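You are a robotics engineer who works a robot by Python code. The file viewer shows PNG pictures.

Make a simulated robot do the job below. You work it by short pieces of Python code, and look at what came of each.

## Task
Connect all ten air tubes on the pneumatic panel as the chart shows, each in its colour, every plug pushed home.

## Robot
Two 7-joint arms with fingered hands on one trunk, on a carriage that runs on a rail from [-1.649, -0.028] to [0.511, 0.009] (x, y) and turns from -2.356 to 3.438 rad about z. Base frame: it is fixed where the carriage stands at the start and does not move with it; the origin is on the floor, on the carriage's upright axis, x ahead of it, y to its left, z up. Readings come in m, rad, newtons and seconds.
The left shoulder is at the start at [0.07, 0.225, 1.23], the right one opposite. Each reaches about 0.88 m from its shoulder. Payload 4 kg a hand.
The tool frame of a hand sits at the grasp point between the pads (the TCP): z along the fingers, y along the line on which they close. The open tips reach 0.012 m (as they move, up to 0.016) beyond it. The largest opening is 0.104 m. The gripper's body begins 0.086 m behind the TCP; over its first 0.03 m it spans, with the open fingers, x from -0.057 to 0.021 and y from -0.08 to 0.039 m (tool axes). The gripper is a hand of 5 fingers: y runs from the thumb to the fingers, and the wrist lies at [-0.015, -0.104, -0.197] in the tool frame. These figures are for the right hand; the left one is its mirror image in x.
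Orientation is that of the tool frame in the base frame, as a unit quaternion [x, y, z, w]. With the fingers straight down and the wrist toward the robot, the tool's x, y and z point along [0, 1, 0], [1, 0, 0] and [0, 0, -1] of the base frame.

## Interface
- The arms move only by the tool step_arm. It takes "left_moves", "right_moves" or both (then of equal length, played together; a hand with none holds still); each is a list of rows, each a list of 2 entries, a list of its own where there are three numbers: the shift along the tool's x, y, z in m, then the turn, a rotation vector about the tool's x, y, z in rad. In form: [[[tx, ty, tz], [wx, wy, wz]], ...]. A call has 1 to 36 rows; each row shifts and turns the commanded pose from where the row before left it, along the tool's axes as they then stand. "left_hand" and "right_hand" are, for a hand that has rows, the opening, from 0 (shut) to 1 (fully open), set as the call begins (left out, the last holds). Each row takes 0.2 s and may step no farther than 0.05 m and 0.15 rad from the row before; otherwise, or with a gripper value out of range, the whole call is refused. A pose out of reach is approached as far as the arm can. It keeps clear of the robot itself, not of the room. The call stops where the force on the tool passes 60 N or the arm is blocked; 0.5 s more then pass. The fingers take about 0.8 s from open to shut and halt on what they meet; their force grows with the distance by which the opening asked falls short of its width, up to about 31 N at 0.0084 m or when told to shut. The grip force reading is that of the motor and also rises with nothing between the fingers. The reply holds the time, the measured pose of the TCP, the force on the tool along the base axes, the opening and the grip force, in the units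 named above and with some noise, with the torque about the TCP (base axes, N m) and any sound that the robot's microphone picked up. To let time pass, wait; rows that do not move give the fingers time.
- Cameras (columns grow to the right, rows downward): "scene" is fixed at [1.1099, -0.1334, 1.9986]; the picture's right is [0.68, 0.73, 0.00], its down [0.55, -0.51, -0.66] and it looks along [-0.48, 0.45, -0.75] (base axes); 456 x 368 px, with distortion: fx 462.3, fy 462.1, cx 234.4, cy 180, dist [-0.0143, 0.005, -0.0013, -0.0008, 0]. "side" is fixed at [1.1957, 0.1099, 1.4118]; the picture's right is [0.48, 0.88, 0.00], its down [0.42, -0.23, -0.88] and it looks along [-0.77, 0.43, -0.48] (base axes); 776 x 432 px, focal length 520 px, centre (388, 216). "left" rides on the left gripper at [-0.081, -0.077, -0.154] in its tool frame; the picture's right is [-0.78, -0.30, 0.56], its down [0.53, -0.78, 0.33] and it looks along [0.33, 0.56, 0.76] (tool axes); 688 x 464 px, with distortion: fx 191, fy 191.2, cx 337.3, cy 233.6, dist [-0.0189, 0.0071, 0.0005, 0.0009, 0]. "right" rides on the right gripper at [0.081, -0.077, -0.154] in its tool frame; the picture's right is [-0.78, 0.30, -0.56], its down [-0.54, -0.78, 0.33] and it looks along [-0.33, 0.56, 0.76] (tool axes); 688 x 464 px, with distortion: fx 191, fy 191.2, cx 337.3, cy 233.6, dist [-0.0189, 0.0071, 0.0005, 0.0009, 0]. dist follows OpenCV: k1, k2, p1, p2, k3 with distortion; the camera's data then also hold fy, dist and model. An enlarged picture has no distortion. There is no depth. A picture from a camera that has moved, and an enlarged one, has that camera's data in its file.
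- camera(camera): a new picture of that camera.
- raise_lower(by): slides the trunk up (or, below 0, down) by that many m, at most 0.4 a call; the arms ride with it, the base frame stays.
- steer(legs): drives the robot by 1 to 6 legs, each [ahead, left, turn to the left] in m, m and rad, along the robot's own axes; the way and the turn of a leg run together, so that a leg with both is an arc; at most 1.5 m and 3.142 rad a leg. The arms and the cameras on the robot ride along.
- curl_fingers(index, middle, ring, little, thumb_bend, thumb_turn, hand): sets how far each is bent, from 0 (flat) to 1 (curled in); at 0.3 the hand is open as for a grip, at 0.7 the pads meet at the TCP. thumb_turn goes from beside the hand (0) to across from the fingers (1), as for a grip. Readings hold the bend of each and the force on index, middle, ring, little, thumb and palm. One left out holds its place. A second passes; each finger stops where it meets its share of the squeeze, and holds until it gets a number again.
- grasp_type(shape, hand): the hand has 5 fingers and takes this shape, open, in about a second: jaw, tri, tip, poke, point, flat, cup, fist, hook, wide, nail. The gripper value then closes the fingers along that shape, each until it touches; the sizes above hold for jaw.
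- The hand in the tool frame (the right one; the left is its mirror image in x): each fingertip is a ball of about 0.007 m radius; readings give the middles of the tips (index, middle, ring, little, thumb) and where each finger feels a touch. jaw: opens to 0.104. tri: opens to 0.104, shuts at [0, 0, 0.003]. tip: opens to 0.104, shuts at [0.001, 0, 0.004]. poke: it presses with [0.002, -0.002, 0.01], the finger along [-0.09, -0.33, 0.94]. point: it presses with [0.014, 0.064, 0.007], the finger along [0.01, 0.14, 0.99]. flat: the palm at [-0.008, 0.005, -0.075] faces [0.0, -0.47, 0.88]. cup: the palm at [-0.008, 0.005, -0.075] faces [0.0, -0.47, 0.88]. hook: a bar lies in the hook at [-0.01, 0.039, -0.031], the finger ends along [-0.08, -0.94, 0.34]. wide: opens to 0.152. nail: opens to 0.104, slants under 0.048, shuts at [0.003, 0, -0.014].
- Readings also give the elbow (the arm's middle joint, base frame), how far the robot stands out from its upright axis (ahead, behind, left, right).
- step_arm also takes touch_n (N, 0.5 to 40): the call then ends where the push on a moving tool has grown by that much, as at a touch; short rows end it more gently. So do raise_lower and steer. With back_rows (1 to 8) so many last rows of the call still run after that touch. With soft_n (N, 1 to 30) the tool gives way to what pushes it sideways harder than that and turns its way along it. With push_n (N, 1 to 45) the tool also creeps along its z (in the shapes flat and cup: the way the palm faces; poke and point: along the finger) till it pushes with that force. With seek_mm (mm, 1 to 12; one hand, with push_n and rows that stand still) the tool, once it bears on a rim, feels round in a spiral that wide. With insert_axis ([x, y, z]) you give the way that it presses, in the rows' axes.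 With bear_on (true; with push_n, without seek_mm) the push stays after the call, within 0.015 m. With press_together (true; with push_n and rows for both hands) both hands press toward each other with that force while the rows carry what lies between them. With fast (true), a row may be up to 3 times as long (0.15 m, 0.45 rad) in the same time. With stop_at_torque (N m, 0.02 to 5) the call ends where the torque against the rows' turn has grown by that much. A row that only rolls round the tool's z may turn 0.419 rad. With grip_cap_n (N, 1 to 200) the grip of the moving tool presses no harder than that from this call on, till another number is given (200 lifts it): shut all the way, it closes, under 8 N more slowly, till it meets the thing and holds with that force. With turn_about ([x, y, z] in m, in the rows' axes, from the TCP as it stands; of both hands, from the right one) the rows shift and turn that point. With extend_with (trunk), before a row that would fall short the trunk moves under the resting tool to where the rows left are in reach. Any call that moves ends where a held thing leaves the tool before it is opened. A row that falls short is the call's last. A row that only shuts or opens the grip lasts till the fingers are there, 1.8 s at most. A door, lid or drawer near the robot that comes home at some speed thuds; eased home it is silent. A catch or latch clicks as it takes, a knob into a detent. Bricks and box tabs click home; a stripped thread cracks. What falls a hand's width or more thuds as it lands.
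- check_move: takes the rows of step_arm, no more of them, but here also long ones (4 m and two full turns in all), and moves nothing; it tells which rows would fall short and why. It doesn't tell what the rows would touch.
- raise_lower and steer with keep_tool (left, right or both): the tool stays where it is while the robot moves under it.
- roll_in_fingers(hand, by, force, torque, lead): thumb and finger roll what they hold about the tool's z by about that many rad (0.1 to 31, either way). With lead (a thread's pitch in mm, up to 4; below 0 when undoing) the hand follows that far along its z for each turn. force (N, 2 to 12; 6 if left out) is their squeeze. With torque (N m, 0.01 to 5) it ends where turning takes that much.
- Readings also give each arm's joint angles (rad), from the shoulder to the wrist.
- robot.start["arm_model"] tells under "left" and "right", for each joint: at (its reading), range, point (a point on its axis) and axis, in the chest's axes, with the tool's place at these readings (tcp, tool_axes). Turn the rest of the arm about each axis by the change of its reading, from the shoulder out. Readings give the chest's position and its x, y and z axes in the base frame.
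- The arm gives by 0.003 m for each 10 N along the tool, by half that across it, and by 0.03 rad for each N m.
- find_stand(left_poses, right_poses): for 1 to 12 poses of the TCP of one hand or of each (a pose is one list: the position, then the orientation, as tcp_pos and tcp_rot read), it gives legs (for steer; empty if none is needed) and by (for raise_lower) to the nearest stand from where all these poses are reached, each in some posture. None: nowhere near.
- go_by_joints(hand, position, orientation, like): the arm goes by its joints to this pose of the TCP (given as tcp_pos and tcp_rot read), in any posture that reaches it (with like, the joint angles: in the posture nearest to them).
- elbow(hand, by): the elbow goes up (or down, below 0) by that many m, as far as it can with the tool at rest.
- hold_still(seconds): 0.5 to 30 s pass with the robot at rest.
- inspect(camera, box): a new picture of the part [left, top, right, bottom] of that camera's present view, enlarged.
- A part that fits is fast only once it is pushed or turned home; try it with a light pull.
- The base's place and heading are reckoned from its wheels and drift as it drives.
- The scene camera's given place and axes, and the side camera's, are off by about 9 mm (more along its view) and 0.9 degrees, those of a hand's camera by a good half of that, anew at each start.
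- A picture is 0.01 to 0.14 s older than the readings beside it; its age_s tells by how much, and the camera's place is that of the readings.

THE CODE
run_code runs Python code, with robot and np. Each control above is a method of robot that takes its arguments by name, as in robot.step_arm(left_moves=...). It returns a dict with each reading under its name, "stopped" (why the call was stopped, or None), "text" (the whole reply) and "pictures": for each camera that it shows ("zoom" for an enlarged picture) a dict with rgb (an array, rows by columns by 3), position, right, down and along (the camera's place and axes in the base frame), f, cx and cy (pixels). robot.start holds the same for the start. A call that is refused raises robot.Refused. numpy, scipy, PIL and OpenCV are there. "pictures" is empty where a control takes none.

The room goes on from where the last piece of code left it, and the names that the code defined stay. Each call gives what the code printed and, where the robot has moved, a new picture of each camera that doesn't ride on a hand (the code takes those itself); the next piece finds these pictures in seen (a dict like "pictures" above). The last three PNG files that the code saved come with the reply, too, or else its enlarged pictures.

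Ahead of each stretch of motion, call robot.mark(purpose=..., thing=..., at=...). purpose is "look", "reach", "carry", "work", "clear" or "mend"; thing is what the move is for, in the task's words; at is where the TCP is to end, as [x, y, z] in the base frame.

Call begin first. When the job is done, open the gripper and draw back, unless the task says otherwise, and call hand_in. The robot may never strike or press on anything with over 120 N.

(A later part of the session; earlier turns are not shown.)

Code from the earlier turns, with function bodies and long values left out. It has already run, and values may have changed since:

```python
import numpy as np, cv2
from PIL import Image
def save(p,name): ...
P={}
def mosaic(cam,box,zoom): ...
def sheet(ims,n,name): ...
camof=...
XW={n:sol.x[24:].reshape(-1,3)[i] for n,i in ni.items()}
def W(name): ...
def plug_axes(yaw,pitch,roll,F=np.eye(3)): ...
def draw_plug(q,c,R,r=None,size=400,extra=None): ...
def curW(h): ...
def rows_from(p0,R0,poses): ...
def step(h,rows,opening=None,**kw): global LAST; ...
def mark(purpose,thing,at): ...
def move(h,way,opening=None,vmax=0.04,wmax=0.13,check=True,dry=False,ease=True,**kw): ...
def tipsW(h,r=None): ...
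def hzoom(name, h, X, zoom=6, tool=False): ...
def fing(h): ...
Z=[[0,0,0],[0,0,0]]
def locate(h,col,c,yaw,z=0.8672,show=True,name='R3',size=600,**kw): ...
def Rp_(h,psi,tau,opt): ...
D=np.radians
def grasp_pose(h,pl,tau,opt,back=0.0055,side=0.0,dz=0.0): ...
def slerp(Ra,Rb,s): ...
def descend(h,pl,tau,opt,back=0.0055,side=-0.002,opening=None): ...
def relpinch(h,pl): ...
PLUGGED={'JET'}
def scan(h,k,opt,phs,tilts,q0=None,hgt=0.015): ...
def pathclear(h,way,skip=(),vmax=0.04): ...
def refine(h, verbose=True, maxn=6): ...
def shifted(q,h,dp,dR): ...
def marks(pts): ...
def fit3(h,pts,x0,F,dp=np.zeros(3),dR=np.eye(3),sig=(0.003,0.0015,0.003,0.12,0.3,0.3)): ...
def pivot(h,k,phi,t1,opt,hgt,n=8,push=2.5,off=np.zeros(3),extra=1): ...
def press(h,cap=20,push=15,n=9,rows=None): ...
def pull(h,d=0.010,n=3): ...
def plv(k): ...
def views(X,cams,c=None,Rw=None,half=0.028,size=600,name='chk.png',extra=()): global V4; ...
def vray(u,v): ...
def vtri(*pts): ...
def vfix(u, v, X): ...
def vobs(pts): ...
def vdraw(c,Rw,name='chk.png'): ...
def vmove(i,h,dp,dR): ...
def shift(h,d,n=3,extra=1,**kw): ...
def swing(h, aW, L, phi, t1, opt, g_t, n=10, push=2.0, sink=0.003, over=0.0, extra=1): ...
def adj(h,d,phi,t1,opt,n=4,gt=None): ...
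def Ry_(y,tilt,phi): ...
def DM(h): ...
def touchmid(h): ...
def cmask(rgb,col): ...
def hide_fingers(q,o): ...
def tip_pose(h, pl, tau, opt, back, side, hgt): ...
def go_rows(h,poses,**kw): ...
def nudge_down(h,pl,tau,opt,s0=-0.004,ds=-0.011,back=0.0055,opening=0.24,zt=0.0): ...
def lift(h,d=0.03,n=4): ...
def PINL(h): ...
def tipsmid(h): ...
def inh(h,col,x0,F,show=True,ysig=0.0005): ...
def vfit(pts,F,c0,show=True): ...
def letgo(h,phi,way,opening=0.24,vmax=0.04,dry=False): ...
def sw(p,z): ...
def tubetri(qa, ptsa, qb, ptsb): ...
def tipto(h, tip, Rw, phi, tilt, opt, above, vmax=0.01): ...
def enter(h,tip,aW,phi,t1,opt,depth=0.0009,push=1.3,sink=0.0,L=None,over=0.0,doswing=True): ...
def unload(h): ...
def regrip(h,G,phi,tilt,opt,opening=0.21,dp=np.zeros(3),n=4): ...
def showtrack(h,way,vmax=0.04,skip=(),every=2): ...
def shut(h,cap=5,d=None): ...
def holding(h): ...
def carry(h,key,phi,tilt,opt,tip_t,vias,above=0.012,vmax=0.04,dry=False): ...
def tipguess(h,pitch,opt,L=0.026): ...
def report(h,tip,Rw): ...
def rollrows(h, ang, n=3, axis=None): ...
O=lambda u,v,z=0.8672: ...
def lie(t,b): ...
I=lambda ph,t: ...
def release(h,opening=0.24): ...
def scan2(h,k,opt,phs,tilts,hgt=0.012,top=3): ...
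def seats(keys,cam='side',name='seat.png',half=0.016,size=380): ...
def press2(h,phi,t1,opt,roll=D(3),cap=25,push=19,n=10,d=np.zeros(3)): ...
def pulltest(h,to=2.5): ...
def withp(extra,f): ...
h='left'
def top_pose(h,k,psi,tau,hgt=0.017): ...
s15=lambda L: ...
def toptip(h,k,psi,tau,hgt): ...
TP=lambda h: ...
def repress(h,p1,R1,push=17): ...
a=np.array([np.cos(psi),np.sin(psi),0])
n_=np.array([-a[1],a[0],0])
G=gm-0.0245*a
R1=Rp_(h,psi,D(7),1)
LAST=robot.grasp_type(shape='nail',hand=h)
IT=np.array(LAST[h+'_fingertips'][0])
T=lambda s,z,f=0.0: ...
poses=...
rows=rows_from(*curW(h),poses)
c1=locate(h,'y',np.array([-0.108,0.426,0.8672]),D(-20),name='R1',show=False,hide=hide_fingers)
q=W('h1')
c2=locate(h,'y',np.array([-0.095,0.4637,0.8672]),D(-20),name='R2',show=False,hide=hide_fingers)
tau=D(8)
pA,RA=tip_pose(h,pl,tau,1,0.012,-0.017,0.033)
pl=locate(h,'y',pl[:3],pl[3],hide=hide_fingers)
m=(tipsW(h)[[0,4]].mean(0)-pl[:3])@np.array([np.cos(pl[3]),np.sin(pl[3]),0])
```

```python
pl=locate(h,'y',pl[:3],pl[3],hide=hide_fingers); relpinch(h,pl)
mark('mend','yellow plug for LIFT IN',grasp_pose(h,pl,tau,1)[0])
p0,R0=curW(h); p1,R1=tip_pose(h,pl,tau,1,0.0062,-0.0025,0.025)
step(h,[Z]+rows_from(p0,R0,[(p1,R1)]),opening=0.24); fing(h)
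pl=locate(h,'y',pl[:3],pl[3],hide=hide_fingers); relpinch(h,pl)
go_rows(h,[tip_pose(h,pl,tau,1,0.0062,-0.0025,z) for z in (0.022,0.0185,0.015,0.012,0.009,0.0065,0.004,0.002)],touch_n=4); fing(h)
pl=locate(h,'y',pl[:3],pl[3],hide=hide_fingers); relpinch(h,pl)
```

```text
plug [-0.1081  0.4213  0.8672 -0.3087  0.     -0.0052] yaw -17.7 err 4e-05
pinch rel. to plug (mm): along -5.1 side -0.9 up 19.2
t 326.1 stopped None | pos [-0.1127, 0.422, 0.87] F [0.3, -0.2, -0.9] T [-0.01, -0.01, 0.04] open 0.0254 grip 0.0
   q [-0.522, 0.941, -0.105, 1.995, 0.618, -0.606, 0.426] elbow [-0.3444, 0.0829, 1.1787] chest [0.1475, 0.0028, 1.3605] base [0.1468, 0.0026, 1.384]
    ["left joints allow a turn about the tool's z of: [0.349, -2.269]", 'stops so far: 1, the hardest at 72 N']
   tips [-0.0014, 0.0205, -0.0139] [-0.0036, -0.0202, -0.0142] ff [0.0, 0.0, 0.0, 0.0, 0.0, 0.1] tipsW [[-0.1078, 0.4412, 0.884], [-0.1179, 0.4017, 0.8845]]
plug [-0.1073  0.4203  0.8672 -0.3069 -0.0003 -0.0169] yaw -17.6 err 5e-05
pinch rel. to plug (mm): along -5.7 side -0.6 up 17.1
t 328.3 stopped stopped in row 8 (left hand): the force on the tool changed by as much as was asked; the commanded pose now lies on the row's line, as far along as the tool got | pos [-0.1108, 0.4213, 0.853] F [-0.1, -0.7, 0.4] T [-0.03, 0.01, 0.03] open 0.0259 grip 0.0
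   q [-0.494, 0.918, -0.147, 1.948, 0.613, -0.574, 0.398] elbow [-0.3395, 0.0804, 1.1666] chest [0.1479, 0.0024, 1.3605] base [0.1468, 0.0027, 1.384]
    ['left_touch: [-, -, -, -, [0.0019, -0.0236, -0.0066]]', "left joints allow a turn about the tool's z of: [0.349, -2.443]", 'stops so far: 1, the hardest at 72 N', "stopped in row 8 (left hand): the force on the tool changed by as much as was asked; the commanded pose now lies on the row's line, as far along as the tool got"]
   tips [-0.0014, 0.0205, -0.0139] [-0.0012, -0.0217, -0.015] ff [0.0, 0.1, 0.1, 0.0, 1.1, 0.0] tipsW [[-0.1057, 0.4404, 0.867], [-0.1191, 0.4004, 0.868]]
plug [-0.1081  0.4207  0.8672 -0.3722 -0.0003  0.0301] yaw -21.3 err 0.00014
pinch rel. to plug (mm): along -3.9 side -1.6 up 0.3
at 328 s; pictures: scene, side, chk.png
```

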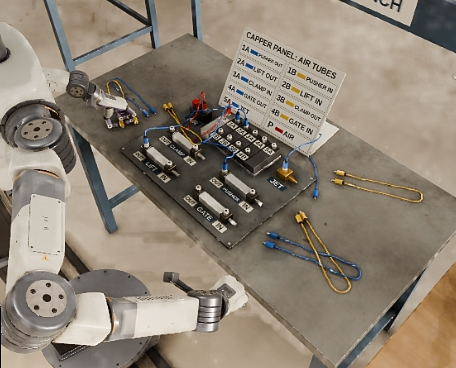

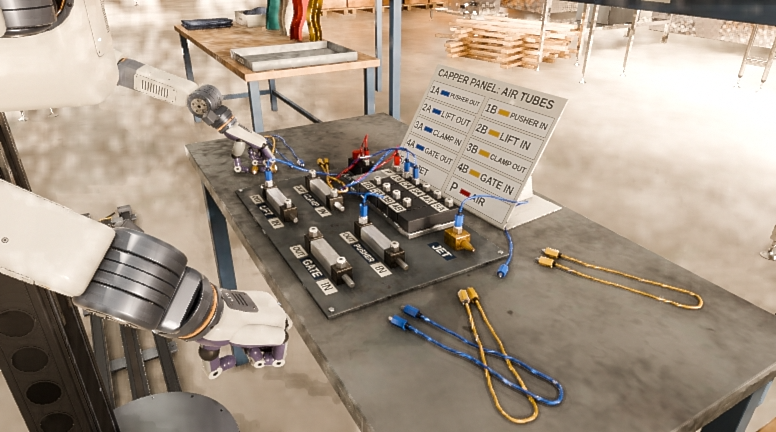

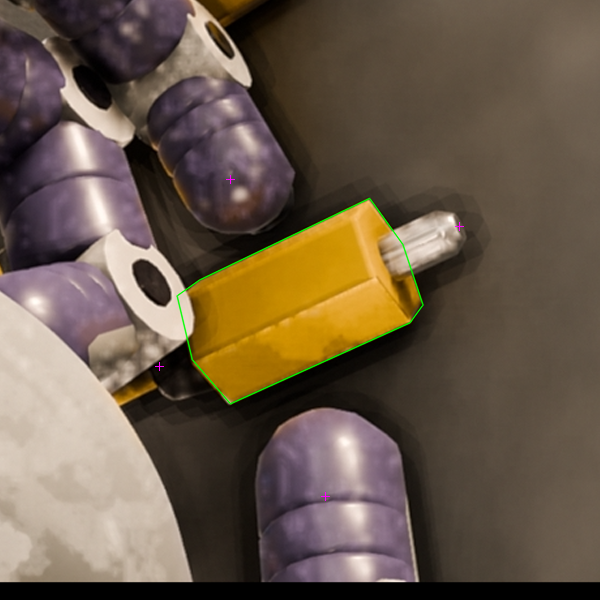

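```python
a=np.array([np.cos(pl[3]),np.sin(pl[3]),0])
shut(h,5,d=-0.0018*a); 
assert tipsW(h)[[0,4],2].max()<0.8715
lift(h,0.03); print(holding(h))
views(curW(h)[0]+[0,0,0.012],['left','scene'],half=0.035)
KEY='LIFT_IN'; scan2(h,KEY,1,[90,105,120,135],[62,75,90],top=2); scan(h,KEY,1,[90,105,120,135],[62,80])
```

```text
t 329.8 stopped None | pos [-0.113, 0.4219, 0.852] F [-0.5, -0.6, 2.4] T [0.0, 0.04, 0.03] open 0.0108 grip 5.3
   q [-0.497, 0.923, -0.147, 1.941, 0.62, -0.565, 0.394] elbow [-0.3421, 0.0828, 1.1692] chest [0.1482, 0.0025, 1.3619] base [0.1468, 0.0027, 1.384]
    ['left_touch: [[-0.0039, 0.0076, -0.0152], -, -, -, [-0.0018, -0.0093, -0.0132]]', "left joints allow a turn about the tool's z of: [0.349, -2.443]", 'stops so far: 1, the hardest at 72 N']
   tips [-0.0043, 0.0111, -0.0137] [-0.0034, -0.0138, -0.0156] ff [4.7, 0.1, 0.0, 0.0, 6.1, 0.1] tipsW [[-0.108, 0.4312, 0.8662], [-0.1169, 0.4079, 0.8679]]
t 331.1 stopped None | pos [-0.1131, 0.4217, 0.8814] F [0.6, 0.3, -0.7] T [-0.01, 0.03, -0.01] open 0.0099 grip 4.6
   q [-0.548, 0.969, -0.079, 2.026, 0.634, -0.611, 0.436] elbow [-0.3488, 0.0801, 1.186] chest [0.1481, 0.003, 1.3618] base [0.1468, 0.0027, 1.384]
    ['left_touch: [[-0.0038, 0.0076, -0.0154], -, -, -, [-0.003, -0.0079, -0.0133]]', "left joints allow a turn about the tool's z of: [0.349, -2.269]", 'stops so far: 1, the hardest at 72 N']
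   tips [-0.0032, 0.011, -0.013] [-0.0028, -0.0139, -0.0145] ff [4.4, 0.0, 0.0, 0.0, 4.4, 0.0] tipsW [[-0.1091, 0.4312, 0.8947], [-0.1174, 0.4077, 0.8961]]
True
LIFT_IN 90 62 [(21.3, 'i_tip', 'LIFT'), (51.1, 'i_dip', 'panel')]
LIFT_IN 90 75 [(19.7, 't_ip', 'LIFT'), (44.2, 'cam', 'table')]
LIFT_IN 90 90 [(17.0, 't_ip', 'LIFT'), (22.8, 'cam', 'table')]
LIFT_IN 105 62 [(21.3, 'i_tip', 'LIFT'), (51.1, 'i_dip', 'panel')]
LIFT_IN 105 75 [(19.8, 't_ip', 'LIFT'), (49.5, 'i_dip', 'panel')]
LIFT_IN 105 90 [(17.3, 't_ip', 'LIFT'), (38.0, 't_meta', 'panel')]
LIFT_IN 120 62 [(21.3, 'i_tip', 'LIFT'), (51.1, 'i_dip', 'panel')]
LIFT_IN 120 75 [(20.7, 'i_tip', 'LIFT'), (49.5, 'i_dip', 'panel')]
LIFT_IN 120 90 [(19.4, 't_ip', 'LIFT'), (38.1, 't_meta', 'panel')]
LIFT_IN 135 62 [(21.3, 'i_tip', 'LIFT'), (51.1, 'i_dip', 'panel')]
LIFT_IN 135 75 [(20.7, 'i_tip', 'LIFT'), (49.5, 'i_dip', 'panel')]
LIFT_IN 135 90 [(19.1, 'i_dip', 'LIFT'), (35.7, 'cam', 'table')]
left LIFT_IN tilt 62 phi 90 (0.0243, 'i_tip', 'LIFT') ik 0.0 0.52 [-0.04  0.48 -0.98  1.99 -0.66 -0.63 -0.27] elb [-0.2   0.14  1.05]
left LIFT_IN tilt 62 phi 105 (0.0243, 'i_tip', 'LIFT') ik 0.0 0.57 [-0.06  0.34 -1.01  1.95 -0.89 -0.88 -0.11] elb [-0.16  0.12  1.04]
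left LIFT_IN tilt 62 phi 120 (0.0243, 'i_tip', 'LIFT') ik 0.0 0.6 [-0.05  0.2  -1.03  1.85 -1.04 -1.13  0.01] elb [-0.11  0.12  1.03]
left LIFT_IN tilt 62 phi 135 (0.0243, 'i_tip', 'LIFT') ik 0.0 0.45 [-0.03  0.05 -1.03  1.73 -1.15 -1.35  0.11] elb [-0.06  0.11  1.02]
left LIFT_IN tilt 80 phi 90 (0.0218, 't_ip', 'LIFT') ik 0.0 0.67 [-0.21  0.37 -0.86  1.85 -1.47 -0.43  0.14] elb [-0.18  0.08  1.04]
left LIFT_IN tilt 80 phi 105 (0.022, 't_ip', 'LIFT') ik 0.0 0.7 [-0.12  0.3  -1.02  1.78 -1.43 -0.83  0.12] elb [-0.15  0.1   1.03]
left LIFT_IN tilt 80 phi 120 (0.0235, 'i_tip', 'LIFT') ik 0.0 0.56 [-0.08  0.16 -1.07  1.67 -1.44 -1.13  0.13] elb [-0.1   0.1   1.02]
left LIFT_IN tilt 80 phi 135 (0.0232, 'i_dip', 'LIFT') ik 0.0 0.41 [-0.03  0.01 -1.07  1.52 -1.47 -1.38  0.15] elb [-0.05  0.11  1.02]
at 331 s; pictures: scene, side, chk.png
```

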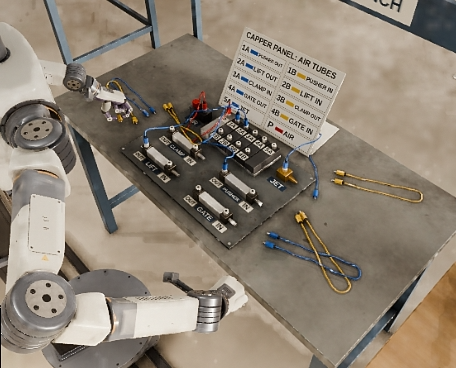

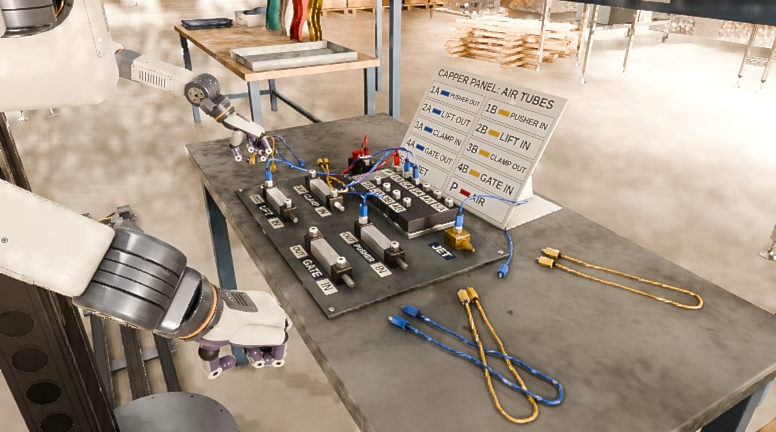

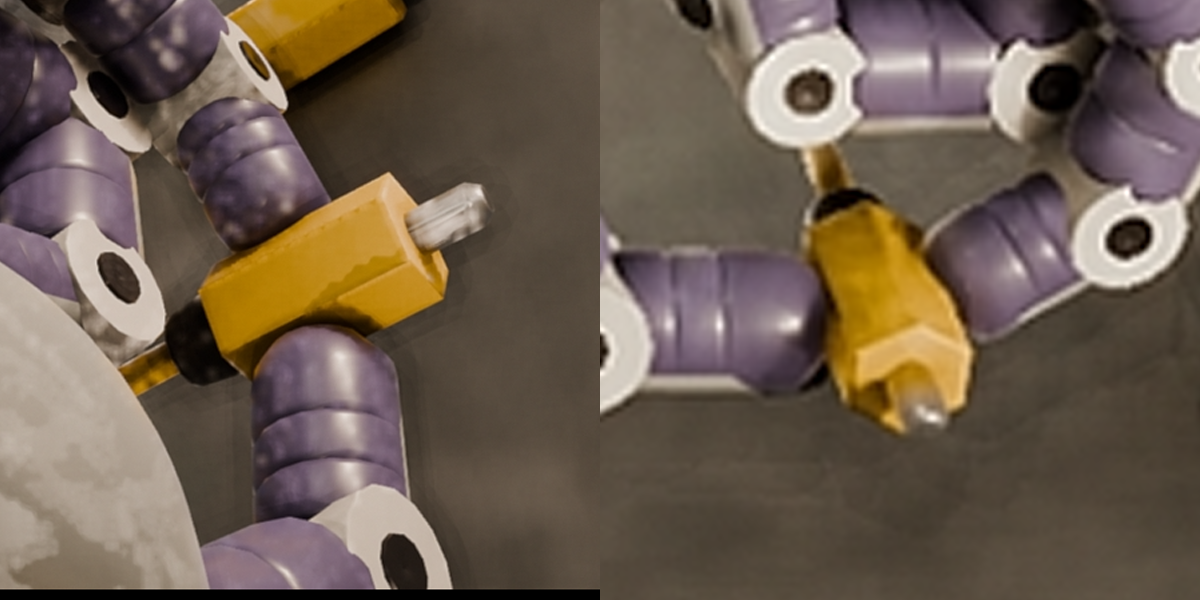

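```python
PHI=D(128); KEY='LIFT_IN'
vias=[(-0.105,0.445,0.95,0.02),(-0.06,0.485,1.03,0.12),(0.05,0.49,1.05,0.4),(0.15,0.455,1.015,0.75)]
carry(h,KEY,PHI,D(64),1,tipguess(h,3,1),vias,above=0.009,dry=True)
```

```text
path clear (0.0255, 'i_tip', 'pLIFT_IN', 15)
0 [-0.113  0.426  0.897] (0.044, 't_tip', 'table') [-0.55  1.   -0.06  2.06  0.64 -0.63  0.46] 0.0 0.46 [-0.36  0.09  1.19]
2 [-0.102  0.45   0.962] (0.1091, 't_tip', 'table') [-0.48  1.09 -0.    2.18  0.69 -0.79  0.54] 0.0 0.33 [-0.37  0.12  1.21]
4 [-0.065  0.484  1.027] (0.1685, 'i_dip', 'pCLAMP_OUT') [-0.11  1.12 -0.2   2.28  0.66 -1.05  0.61] 0.0 0.24 [-0.36  0.17  1.21]
6 [0.004 0.489 1.046] (0.1328, 't_ip', 'pLIFT_OUT') [ 0.24  0.9  -0.56  2.36  0.35 -1.39  0.57] 0.0 0.16 [-0.3   0.23  1.15]
8 [0.074 0.487 1.048] (0.1065, 't_ip', 'pLIFT_OUT') [ 0.42  0.65 -0.87  2.32  0.   -1.61  0.46] 0.0 0.19 [-0.23  0.27  1.11]
10 [0.129 0.466 1.028] (0.0847, 't_ip', 'pLIFT_OUT') [ 0.43  0.45 -1.11  2.22 -0.35 -1.69  0.33] 0.0 0.29 [-0.16  0.27  1.08]
12 [0.17  0.441 0.999] (0.0803, 't_ip', 'pLIFT_OUT') [ 0.35  0.31 -1.26  2.06 -0.67 -1.66  0.2 ] 0.0 0.35 [-0.12  0.24  1.05]
14 [0.186 0.427 0.957] (0.0385, 'i_tip', 'pLIFT_IN') [ 0.23  0.25 -1.3   1.88 -0.9  -1.53  0.15] 0.0 0.48 [-0.11  0.21  1.04]
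15 [0.186 0.427 0.944] (0.0255, 'i_tip', 'pLIFT_IN') [ 0.19  0.24 -1.26  1.84 -0.95 -1.48  0.15] 0.0 0.53 [-0.11  0.19  1.03]
16 rows; check: every row is in reach
left fingertips at the last pose, as now bent (base frame): [[0.205, 0.424, 0.946], [0.215, 0.389, 0.975], [0.212, 0.388, 0.993], [0.211, 0.388, 1.005], [0.185, 0.408, 0.946]]
at 331 s; pictures: scene, side
```

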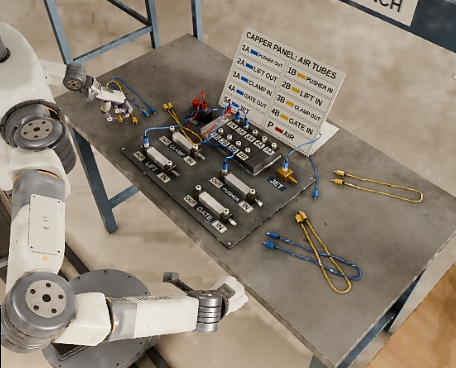

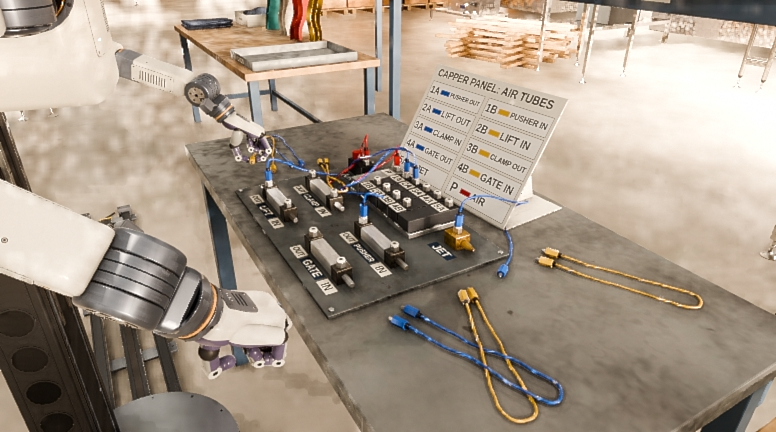

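```python
mark('carry','yellow plug to LIFT IN',XW[KEY]+[-0.015,0.02,0.03])
carry(h,KEY,PHI,D(64),1,tipguess(h,3,1),vias,above=0.009)
print(holding(h))
views(XW[KEY]+[0,0,0.012],['left','side','scene'],half=0.026)
```

```text
path clear (0.0255, 'i_tip', 'pLIFT_IN', 15)
t 334.8 stopped None | pos [0.1875, 0.4282, 0.9435] F [0.3, 0.4, -0.6] T [-0.02, 0.02, 0.0] open 0.0097 grip 5.3
   q [0.408, 0.279, -1.496, 1.833, -0.784, -1.649, 0.298] elbow [-0.1083, 0.2566, 1.058] chest [0.1482, 0.003, 1.3617] base [0.1468, 0.0026, 1.384]
    ['left_touch: [[-0.0029, 0.0071, -0.0152], -, -, -, [-0.0035, -0.0082, -0.0142]]', "left joints allow a turn about the tool's z of: [2.793, -1.396]", 'stops so far: 1, the hardest at 72 N']
   tips [-0.0032, 0.011, -0.013] [-0.0019, -0.0141, -0.016] ff [4.4, 0.0, 0.1, 0.0, 4.4, 0.1] tipsW [[0.2035, 0.4244, 0.9463], [0.1851, 0.4073, 0.9488]]
True
at 335 s; pictures: scene, side, chk.png
```

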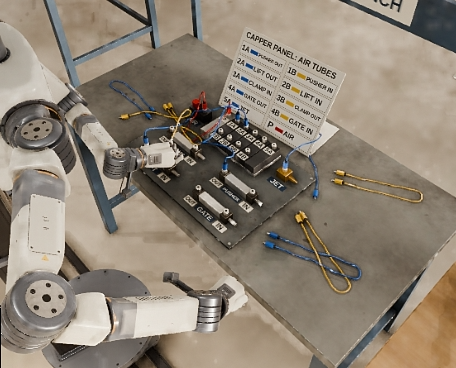

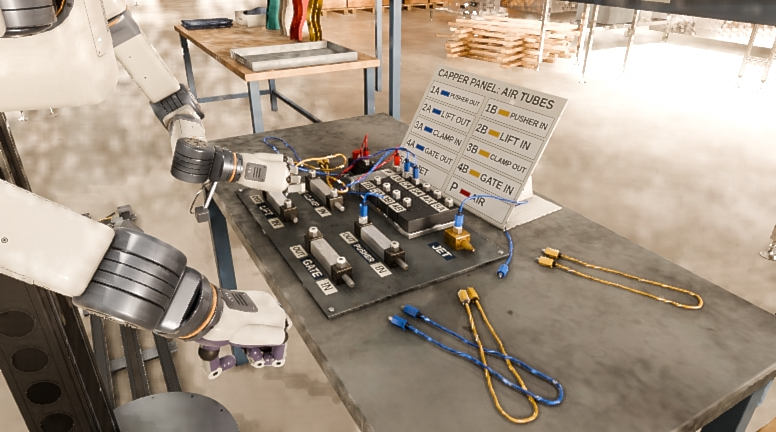

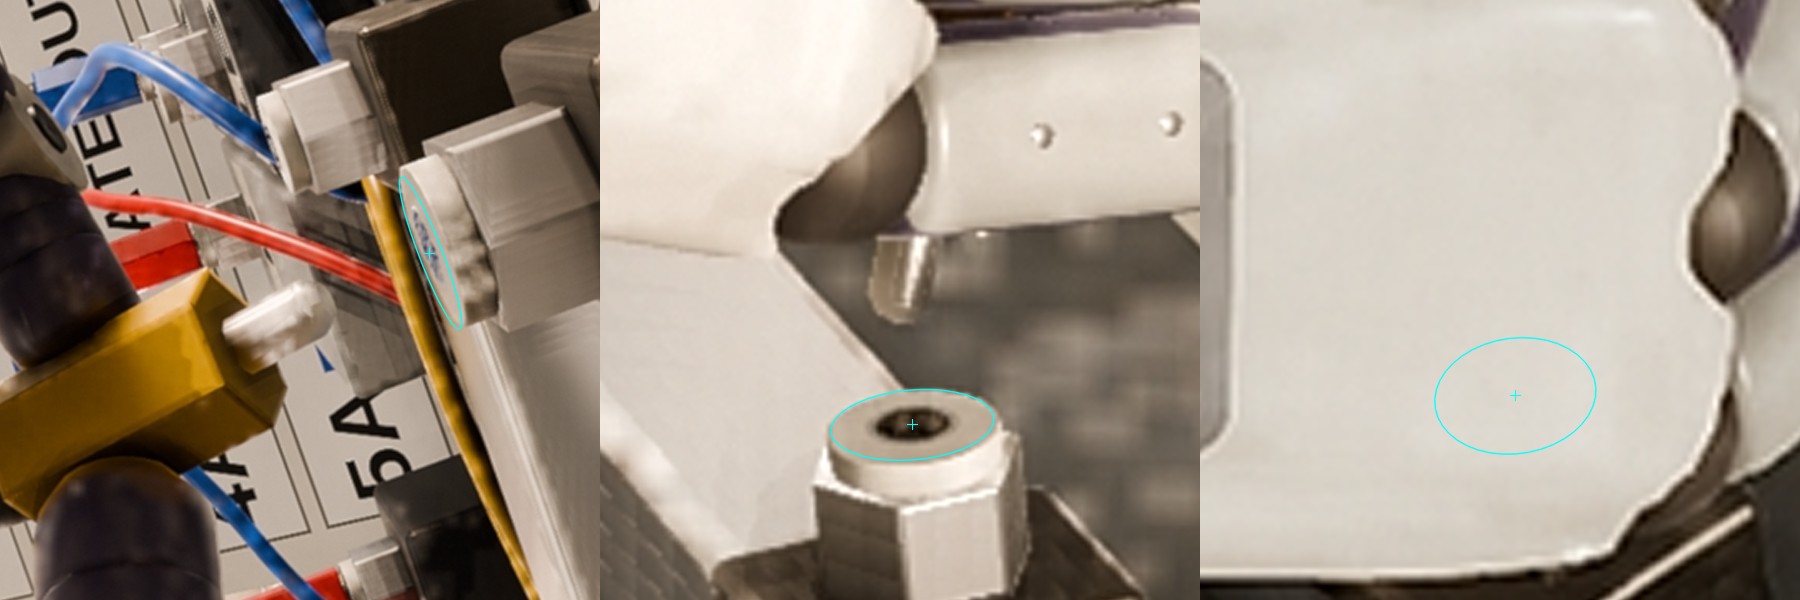

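```python
vfix(430,253,XW[KEY]); vfix(913,424,XW[KEY])
p,R=curW(h); c0=p+R@tipguess(h,3,1,0.005)
cW,Rw,tip=vfit([('tip',323,300),('tip',893,312),('front',208,268),('front',191,292),('front',209,374),('front',243,432),('front',283,422),('rear',18,516)],R@Rp_(h,0,D(3),1).T,c0)
report(h,tip,Rw)
```

```text
res [[0.3, 1.2], [-0.0, -0.2], [0.5, -0.2], [-0.3, -0.6], [-0.2, -0.1], [0.9, 0.3], [-0.7, -1.2], [0.0, 0.4]]
tip-port [-1.7 -0.3 10.3] a [ 0.094 -0.356 -0.93 ] lean 21.6
L 0.0246 pinch off axis [-0.002  -0.0001 -0.0002] a_t [-0.984 -0.145  0.103] pitch 6.0 corner in tool [-0.15  0.99 -0.01]
at 335 s; pictures: chk.png
```

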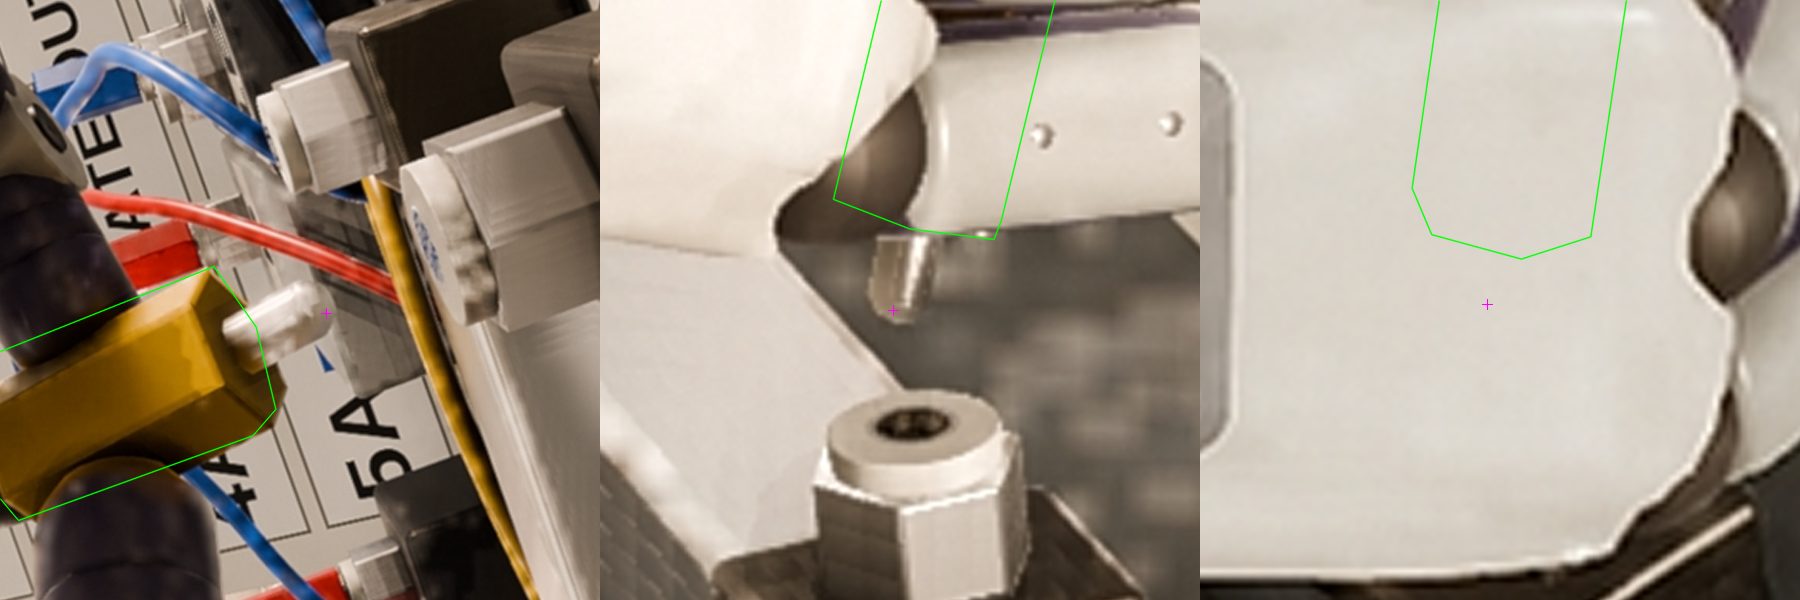

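```python
Xt=vtri((323,300),(893,312)); print((Xt-XW[KEY])*1000)
def bright(i=0,box=(0,200,400,600),name='l.png',g=0.6,s=2.5):
    sz=V4['size']; im=cv2.warpAffine(V4['qs'][i]['rgb'],V4['Ms'][i],(sz,sz),flags=cv2.INTER_CUBIC)[box[1]:box[3],box[0]:box[2]]
    im=(255*(im/255.)**g).astype(np.uint8); im=cv2.resize(im,None,fx=s,fy=s,interpolation=cv2.INTER_CUBIC)
    for x in range(box[0]//50*50,box[2],50):
        for y in range(box[1]//50*50,box[3],50):
            u,v=int((x-box[0]+0.5)*s),int((y-box[1]+0.5)*s); cv2.circle(im,(u,v),2,(0,255,255),-1)
            if x%100==0 and y%100==0: cv2.putText(im,f'{x},{y}',(u+3,v+14),cv2.FONT_HERSHEY_SIMPLEX,0.45,(0,255,255),1)
    Image.fromarray(im).save(name)
bright()
```

```text
tri [0.2008 0.4071 0.9244] [0.2 0.2]
[-0.6198 -0.5888 10.4229]
at 335 s; pictures: l.png
```

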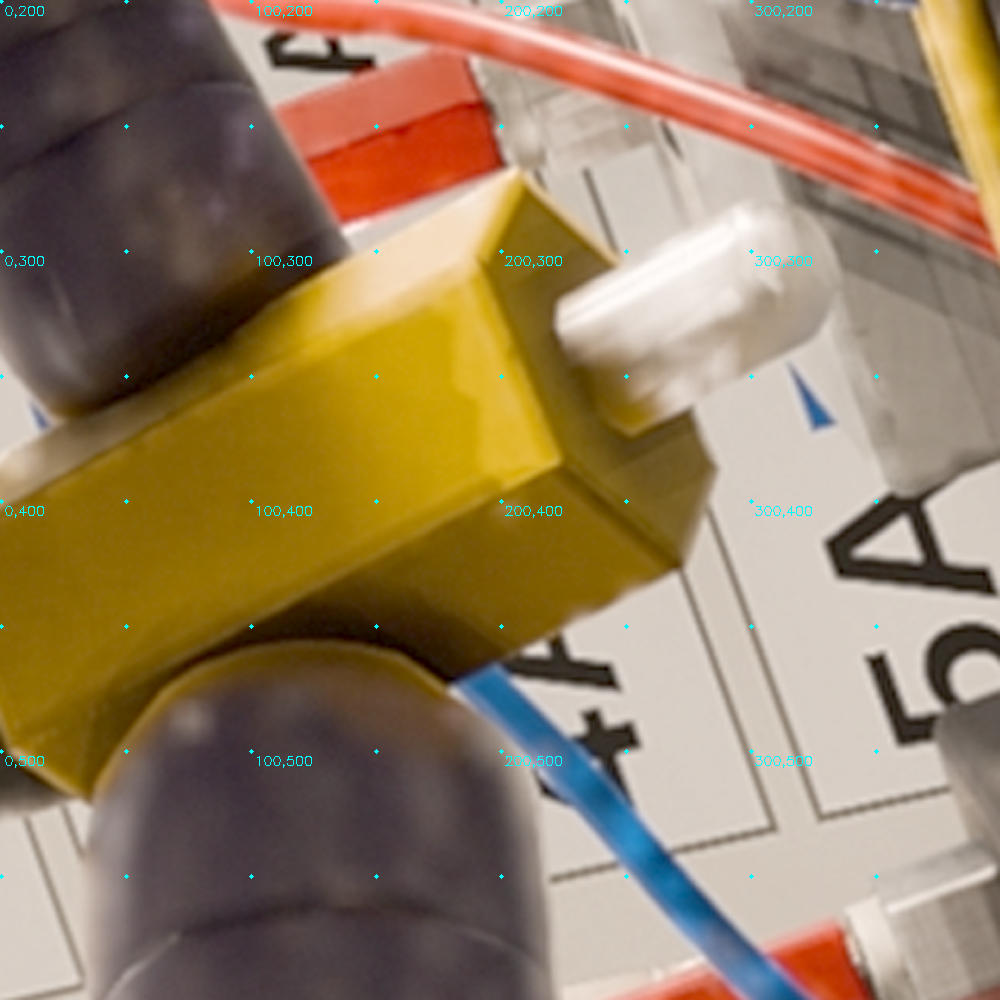

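```python
cW,Rw,tip=vfit([('tip',322,301),('tip',893,312),('front',206,267),('front',189,303),('front',224,385),('front',272,427),('front',287,386),('rear',4,497)],R@Rp_(h,0,D(3),1).T,c0)
report(h,tip,Rw)
```

```text
res [[0.4, 0.0], [0.2, 0.6], [-0.1, -0.5], [-0.3, -0.1], [-0.3, 0.4], [0.2, 0.4], [0.2, 0.0], [-0.3, 0.1]]
tip-port [-0.7 -0.4 10. ] a [ 0.196 -0.391 -0.899] lean 25.9
L 0.0252 pinch off axis [-0.0004 -0.0011  0.0004] a_t [-0.996 -0.085  0.008] pitch 0.4 corner in tool [-0.08  0.97 -0.24]
at 335 s; pictures: chk.png
```

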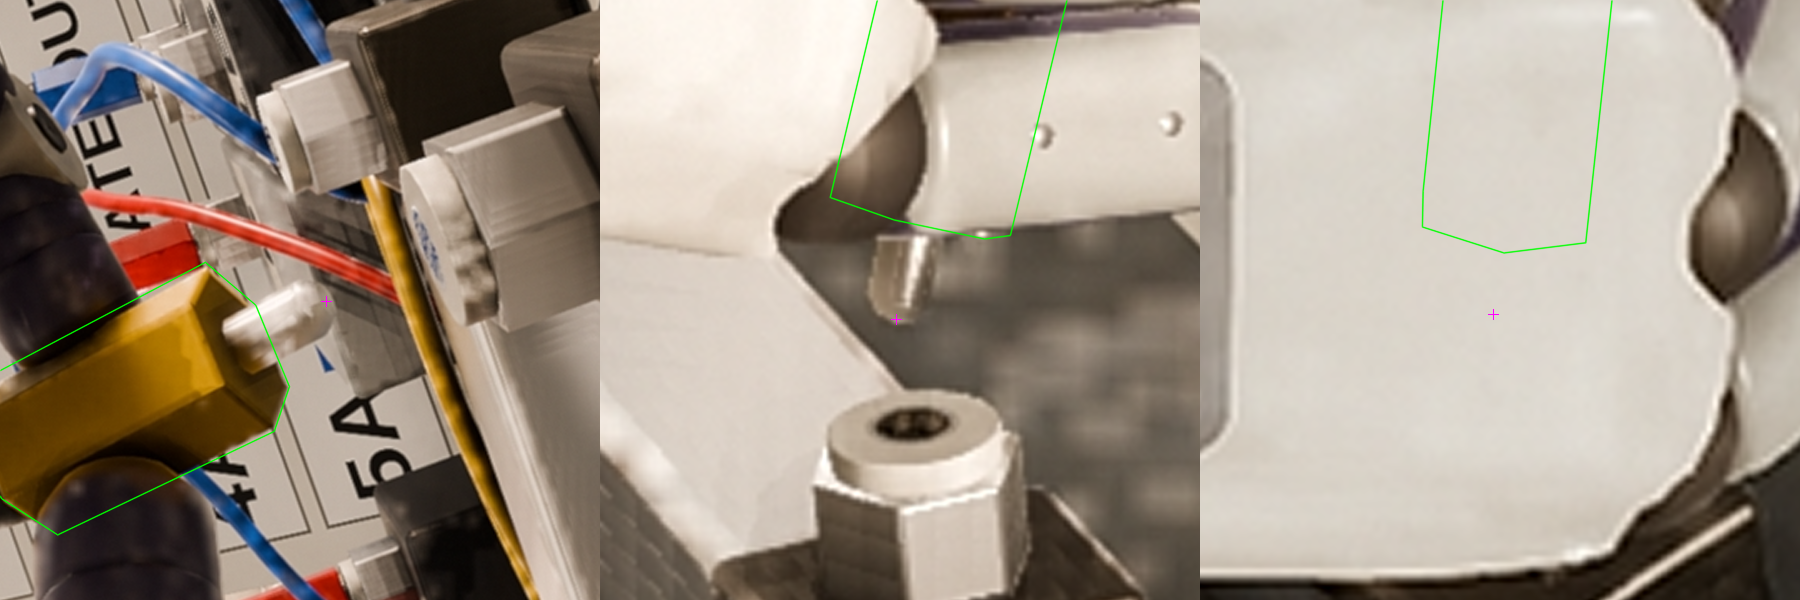

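```python
scan(h,KEY,1,[128],[88])
enter(h,tip+[0,0,0.0002],Rw[:,0],PHI,D(88),1,push=1.5,over=D(1.5))
views(XW[KEY]+[0,0,0.012],['left','side'],half=0.026)
```

```text
left LIFT_IN tilt 88 phi 128 (0.0226, 'i_dip', 'LIFT') ik 0.0 0.52 [ 0.08  0.11 -1.25  1.5  -1.46 -1.43  0.18] elb [-0.07  0.15  1.02]
t 336.4 stopped None | pos [0.1884, 0.4277, 0.9321] F [0.0, 0.6, 1.5] T [-0.01, -0.01, 0.01] open 0.0097 grip 4.7
   q [0.4, 0.274, -1.497, 1.798, -0.792, -1.63, 0.325] elbow [-0.1081, 0.255, 1.0554] chest [0.1482, 0.0034, 1.36] base [0.1468, 0.0027, 1.384]
    ['left_touch: [[-0.0028, 0.0066, -0.0145], -, -, -, [-0.0023, -0.0077, -0.0141]]', "left joints allow a turn about the tool's z of: [2.793, -1.396]", 'stops so far: 1, the hardest at 72 N']
clear (0.0299, 'i_dip', 'LIFT')
t 338.2 stopped None | pos [0.1947, 0.4183, 0.9395] F [-0.3, 0.8, 1.6] T [0.01, -0.02, 0.03] open 0.0094 grip 5.5
   q [0.403, 0.169, -1.658, 1.536, -1.101, -1.761, 0.246] elbow [-0.0734, 0.2508, 1.0507] chest [0.1486, 0.0031, 1.36] base [0.1468, 0.0027, 1.384]
    ['left_touch: [[-0.0042, 0.0055, -0.0154], -, -, -, [-0.0018, -0.008, -0.0141]]', "left joints allow a turn about the tool's z of: [1.571, -1.047]", 'stops so far: 1, the hardest at 72 N']
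   tips [-0.0036, 0.0112, -0.0134] [-0.003, -0.0138, -0.0153] ff [4.3, 0.0, 0.0, 0.0, 2.8, 0.1] tipsW [[0.2111, 0.4142, 0.9363], [0.1925, 0.3974, 0.937]]
pinch rel port [ 0.0012 -0.0017  0.0227]
at 338 s; pictures: scene, side, chk.png
```

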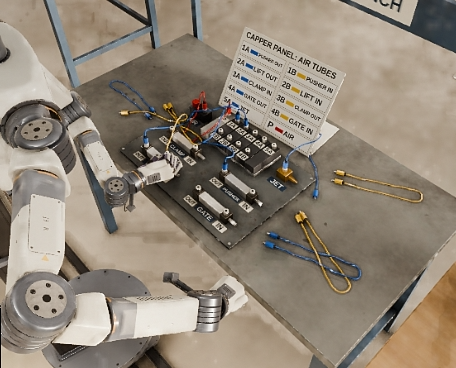

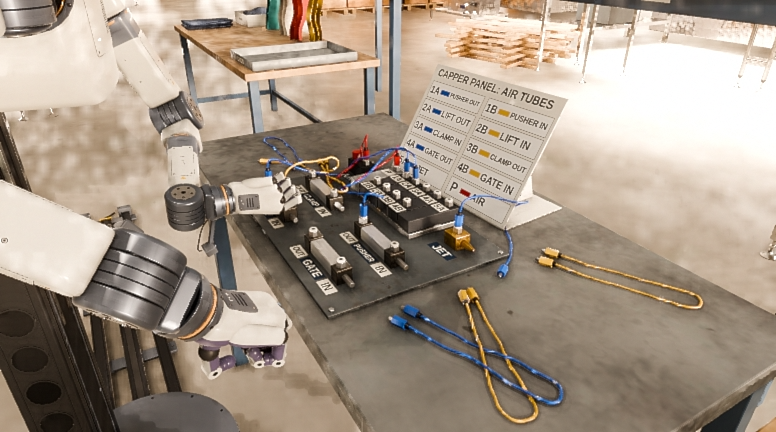

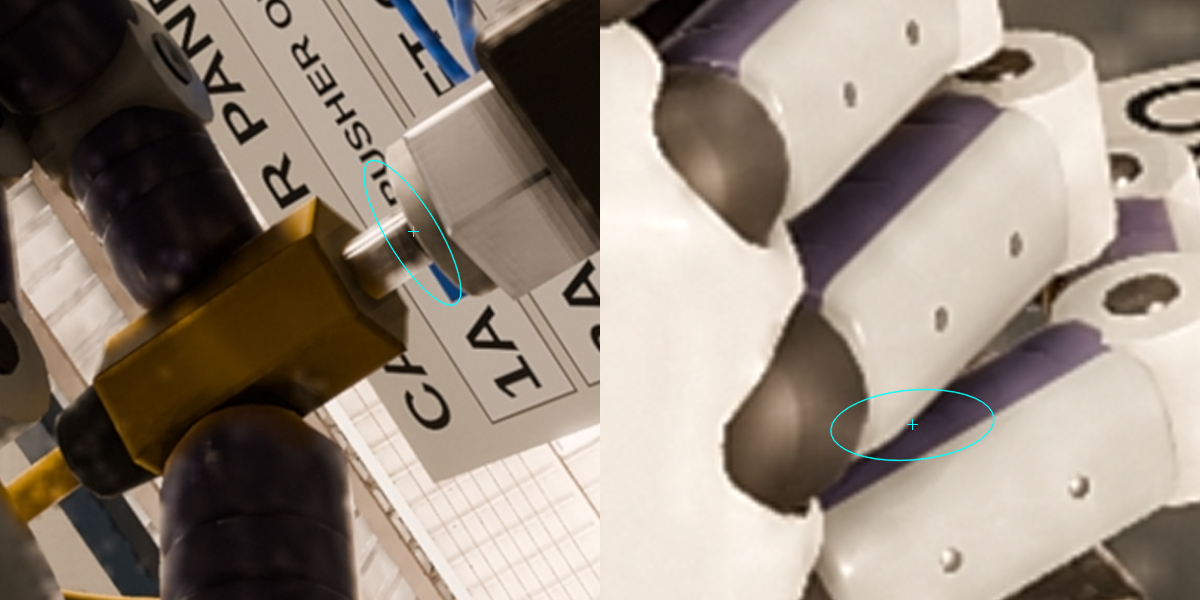

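```python
snap=press2(h,PHI,D(88),1); print(snap)
views(XW[KEY]+[0,0,0.008],['left'],half=0.022)
```

```text
clear at home (0.0196, 't_ip', 'LIFT')
t 340.6 stopped None | pos [0.1942, 0.4191, 0.9282] F [0.9, 3.4, 15.2] T [-0.16, -0.2, 0.05] open 0.0071 grip 24.6
   q [0.389, 0.155, -1.655, 1.477, -1.133, -1.754, 0.339] elbow [-0.0685, 0.2438, 1.0481] chest [0.1487, 0.0014, 1.3603] base [0.1468, 0.0027, 1.384]
    ['left_touch: [[-0.0032, 0.0067, -0.0137], -, -, -, [-0.0002, -0.0071, -0.0151]]', "left joints allow a turn about the tool's z of: [1.571, -1.047]", 'heard: snap', 'stops so far: 1, the hardest at 72 N']
   tips [-0.0029, 0.01, -0.0143] [0.0007, -0.0109, -0.0165] ff [21.9, 0.1, 0.0, 0.1, 18.4, 0.1] tipsW [[0.2104, 0.4138, 0.9265], [0.1951, 0.3991, 0.9289]]
moved [ -0.5   0.8 -11.3]
True
at 341 s; pictures: scene, side, chk.png
```

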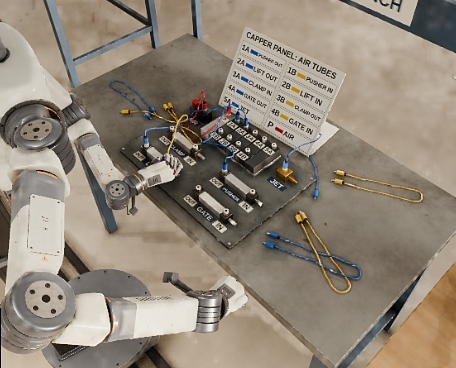

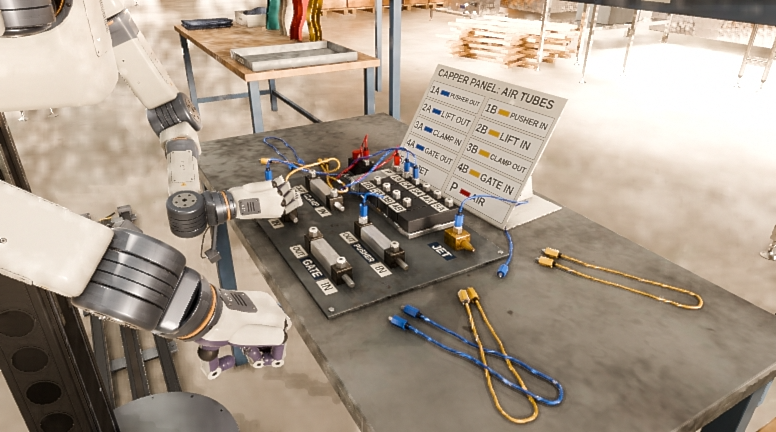

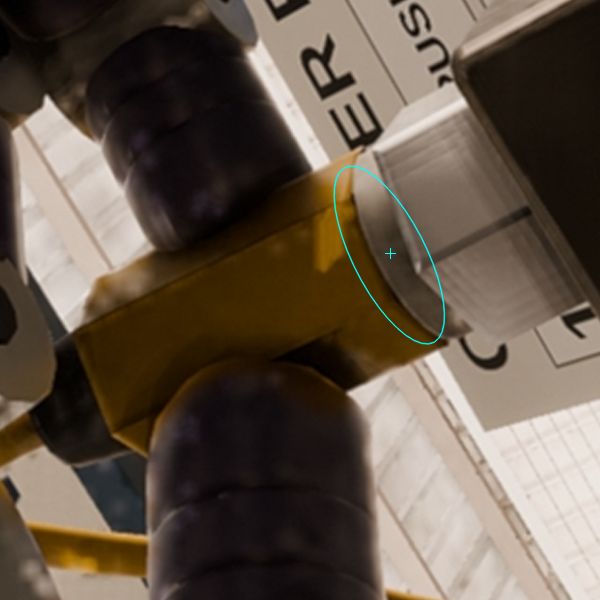

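```python
ok=pulltest(h,2.0); print(ok); PLUGGED.add(KEY)
views(XW[KEY]+[0,0,0.008],['left'],half=0.022,size=450)
def look_left():
    P['md']=mosaic('side',[225,125,440,240],6); camof['md']='side'; save(P['md'],'md.png')
    P['ms']=mosaic('scene',[100,70,260,180],6); camof['ms']='scene'
    Image.fromarray(cv2.resize(P['ms']['rgb'],None,fx=1.5,fy=1.5,interpolation=cv2.INTER_CUBIC)).save('ms.png')
look_left()
```

```text
t 341.6 stopped None | pos [0.1925, 0.4186, 0.9289] F [1.3, 1.7, 0.7] T [0.0, -0.05, 0.09] open 0.0071 grip 25.2
   q [0.347, 0.161, -1.6, 1.489, -1.182, -1.717, 0.304] elbow [-0.0735, 0.2338, 1.0451] chest [0.148, 0.0019, 1.3614] base [0.1468, 0.0027, 1.384]
    ['left_touch: [[-0.0029, 0.0072, -0.0142], -, -, -, [-0.0022, -0.0068, -0.015]]', "left joints allow a turn about the tool's z of: [1.571, -1.047]", 'stops so far: 1, the hardest at 72 N']
moved [-1.7 -0.5  0.7]
t 342.3 stopped None | pos [0.1922, 0.4186, 0.9294] F [1.8, 2.9, -2.0] T [0.05, -0.01, 0.04] open 0.0071 grip 24.8
   q [0.347, 0.162, -1.6, 1.492, -1.183, -1.719, 0.302] elbow [-0.075, 0.231, 1.0444] chest [0.1482, 0.0023, 1.3615] base [0.1468, 0.0027, 1.384]
    ['left_touch: [[-0.0032, 0.0074, -0.0141], -, -, -, [-0.0026, -0.0071, -0.0149]]', "left joints allow a turn about the tool's z of: [1.571, -1.047]", 'stops so far: 1, the hardest at 72 N']
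moved [-0.3 -0.   0.5]
True
at 342 s; pictures: scene, side, chk.png, md.png, ms.png
```

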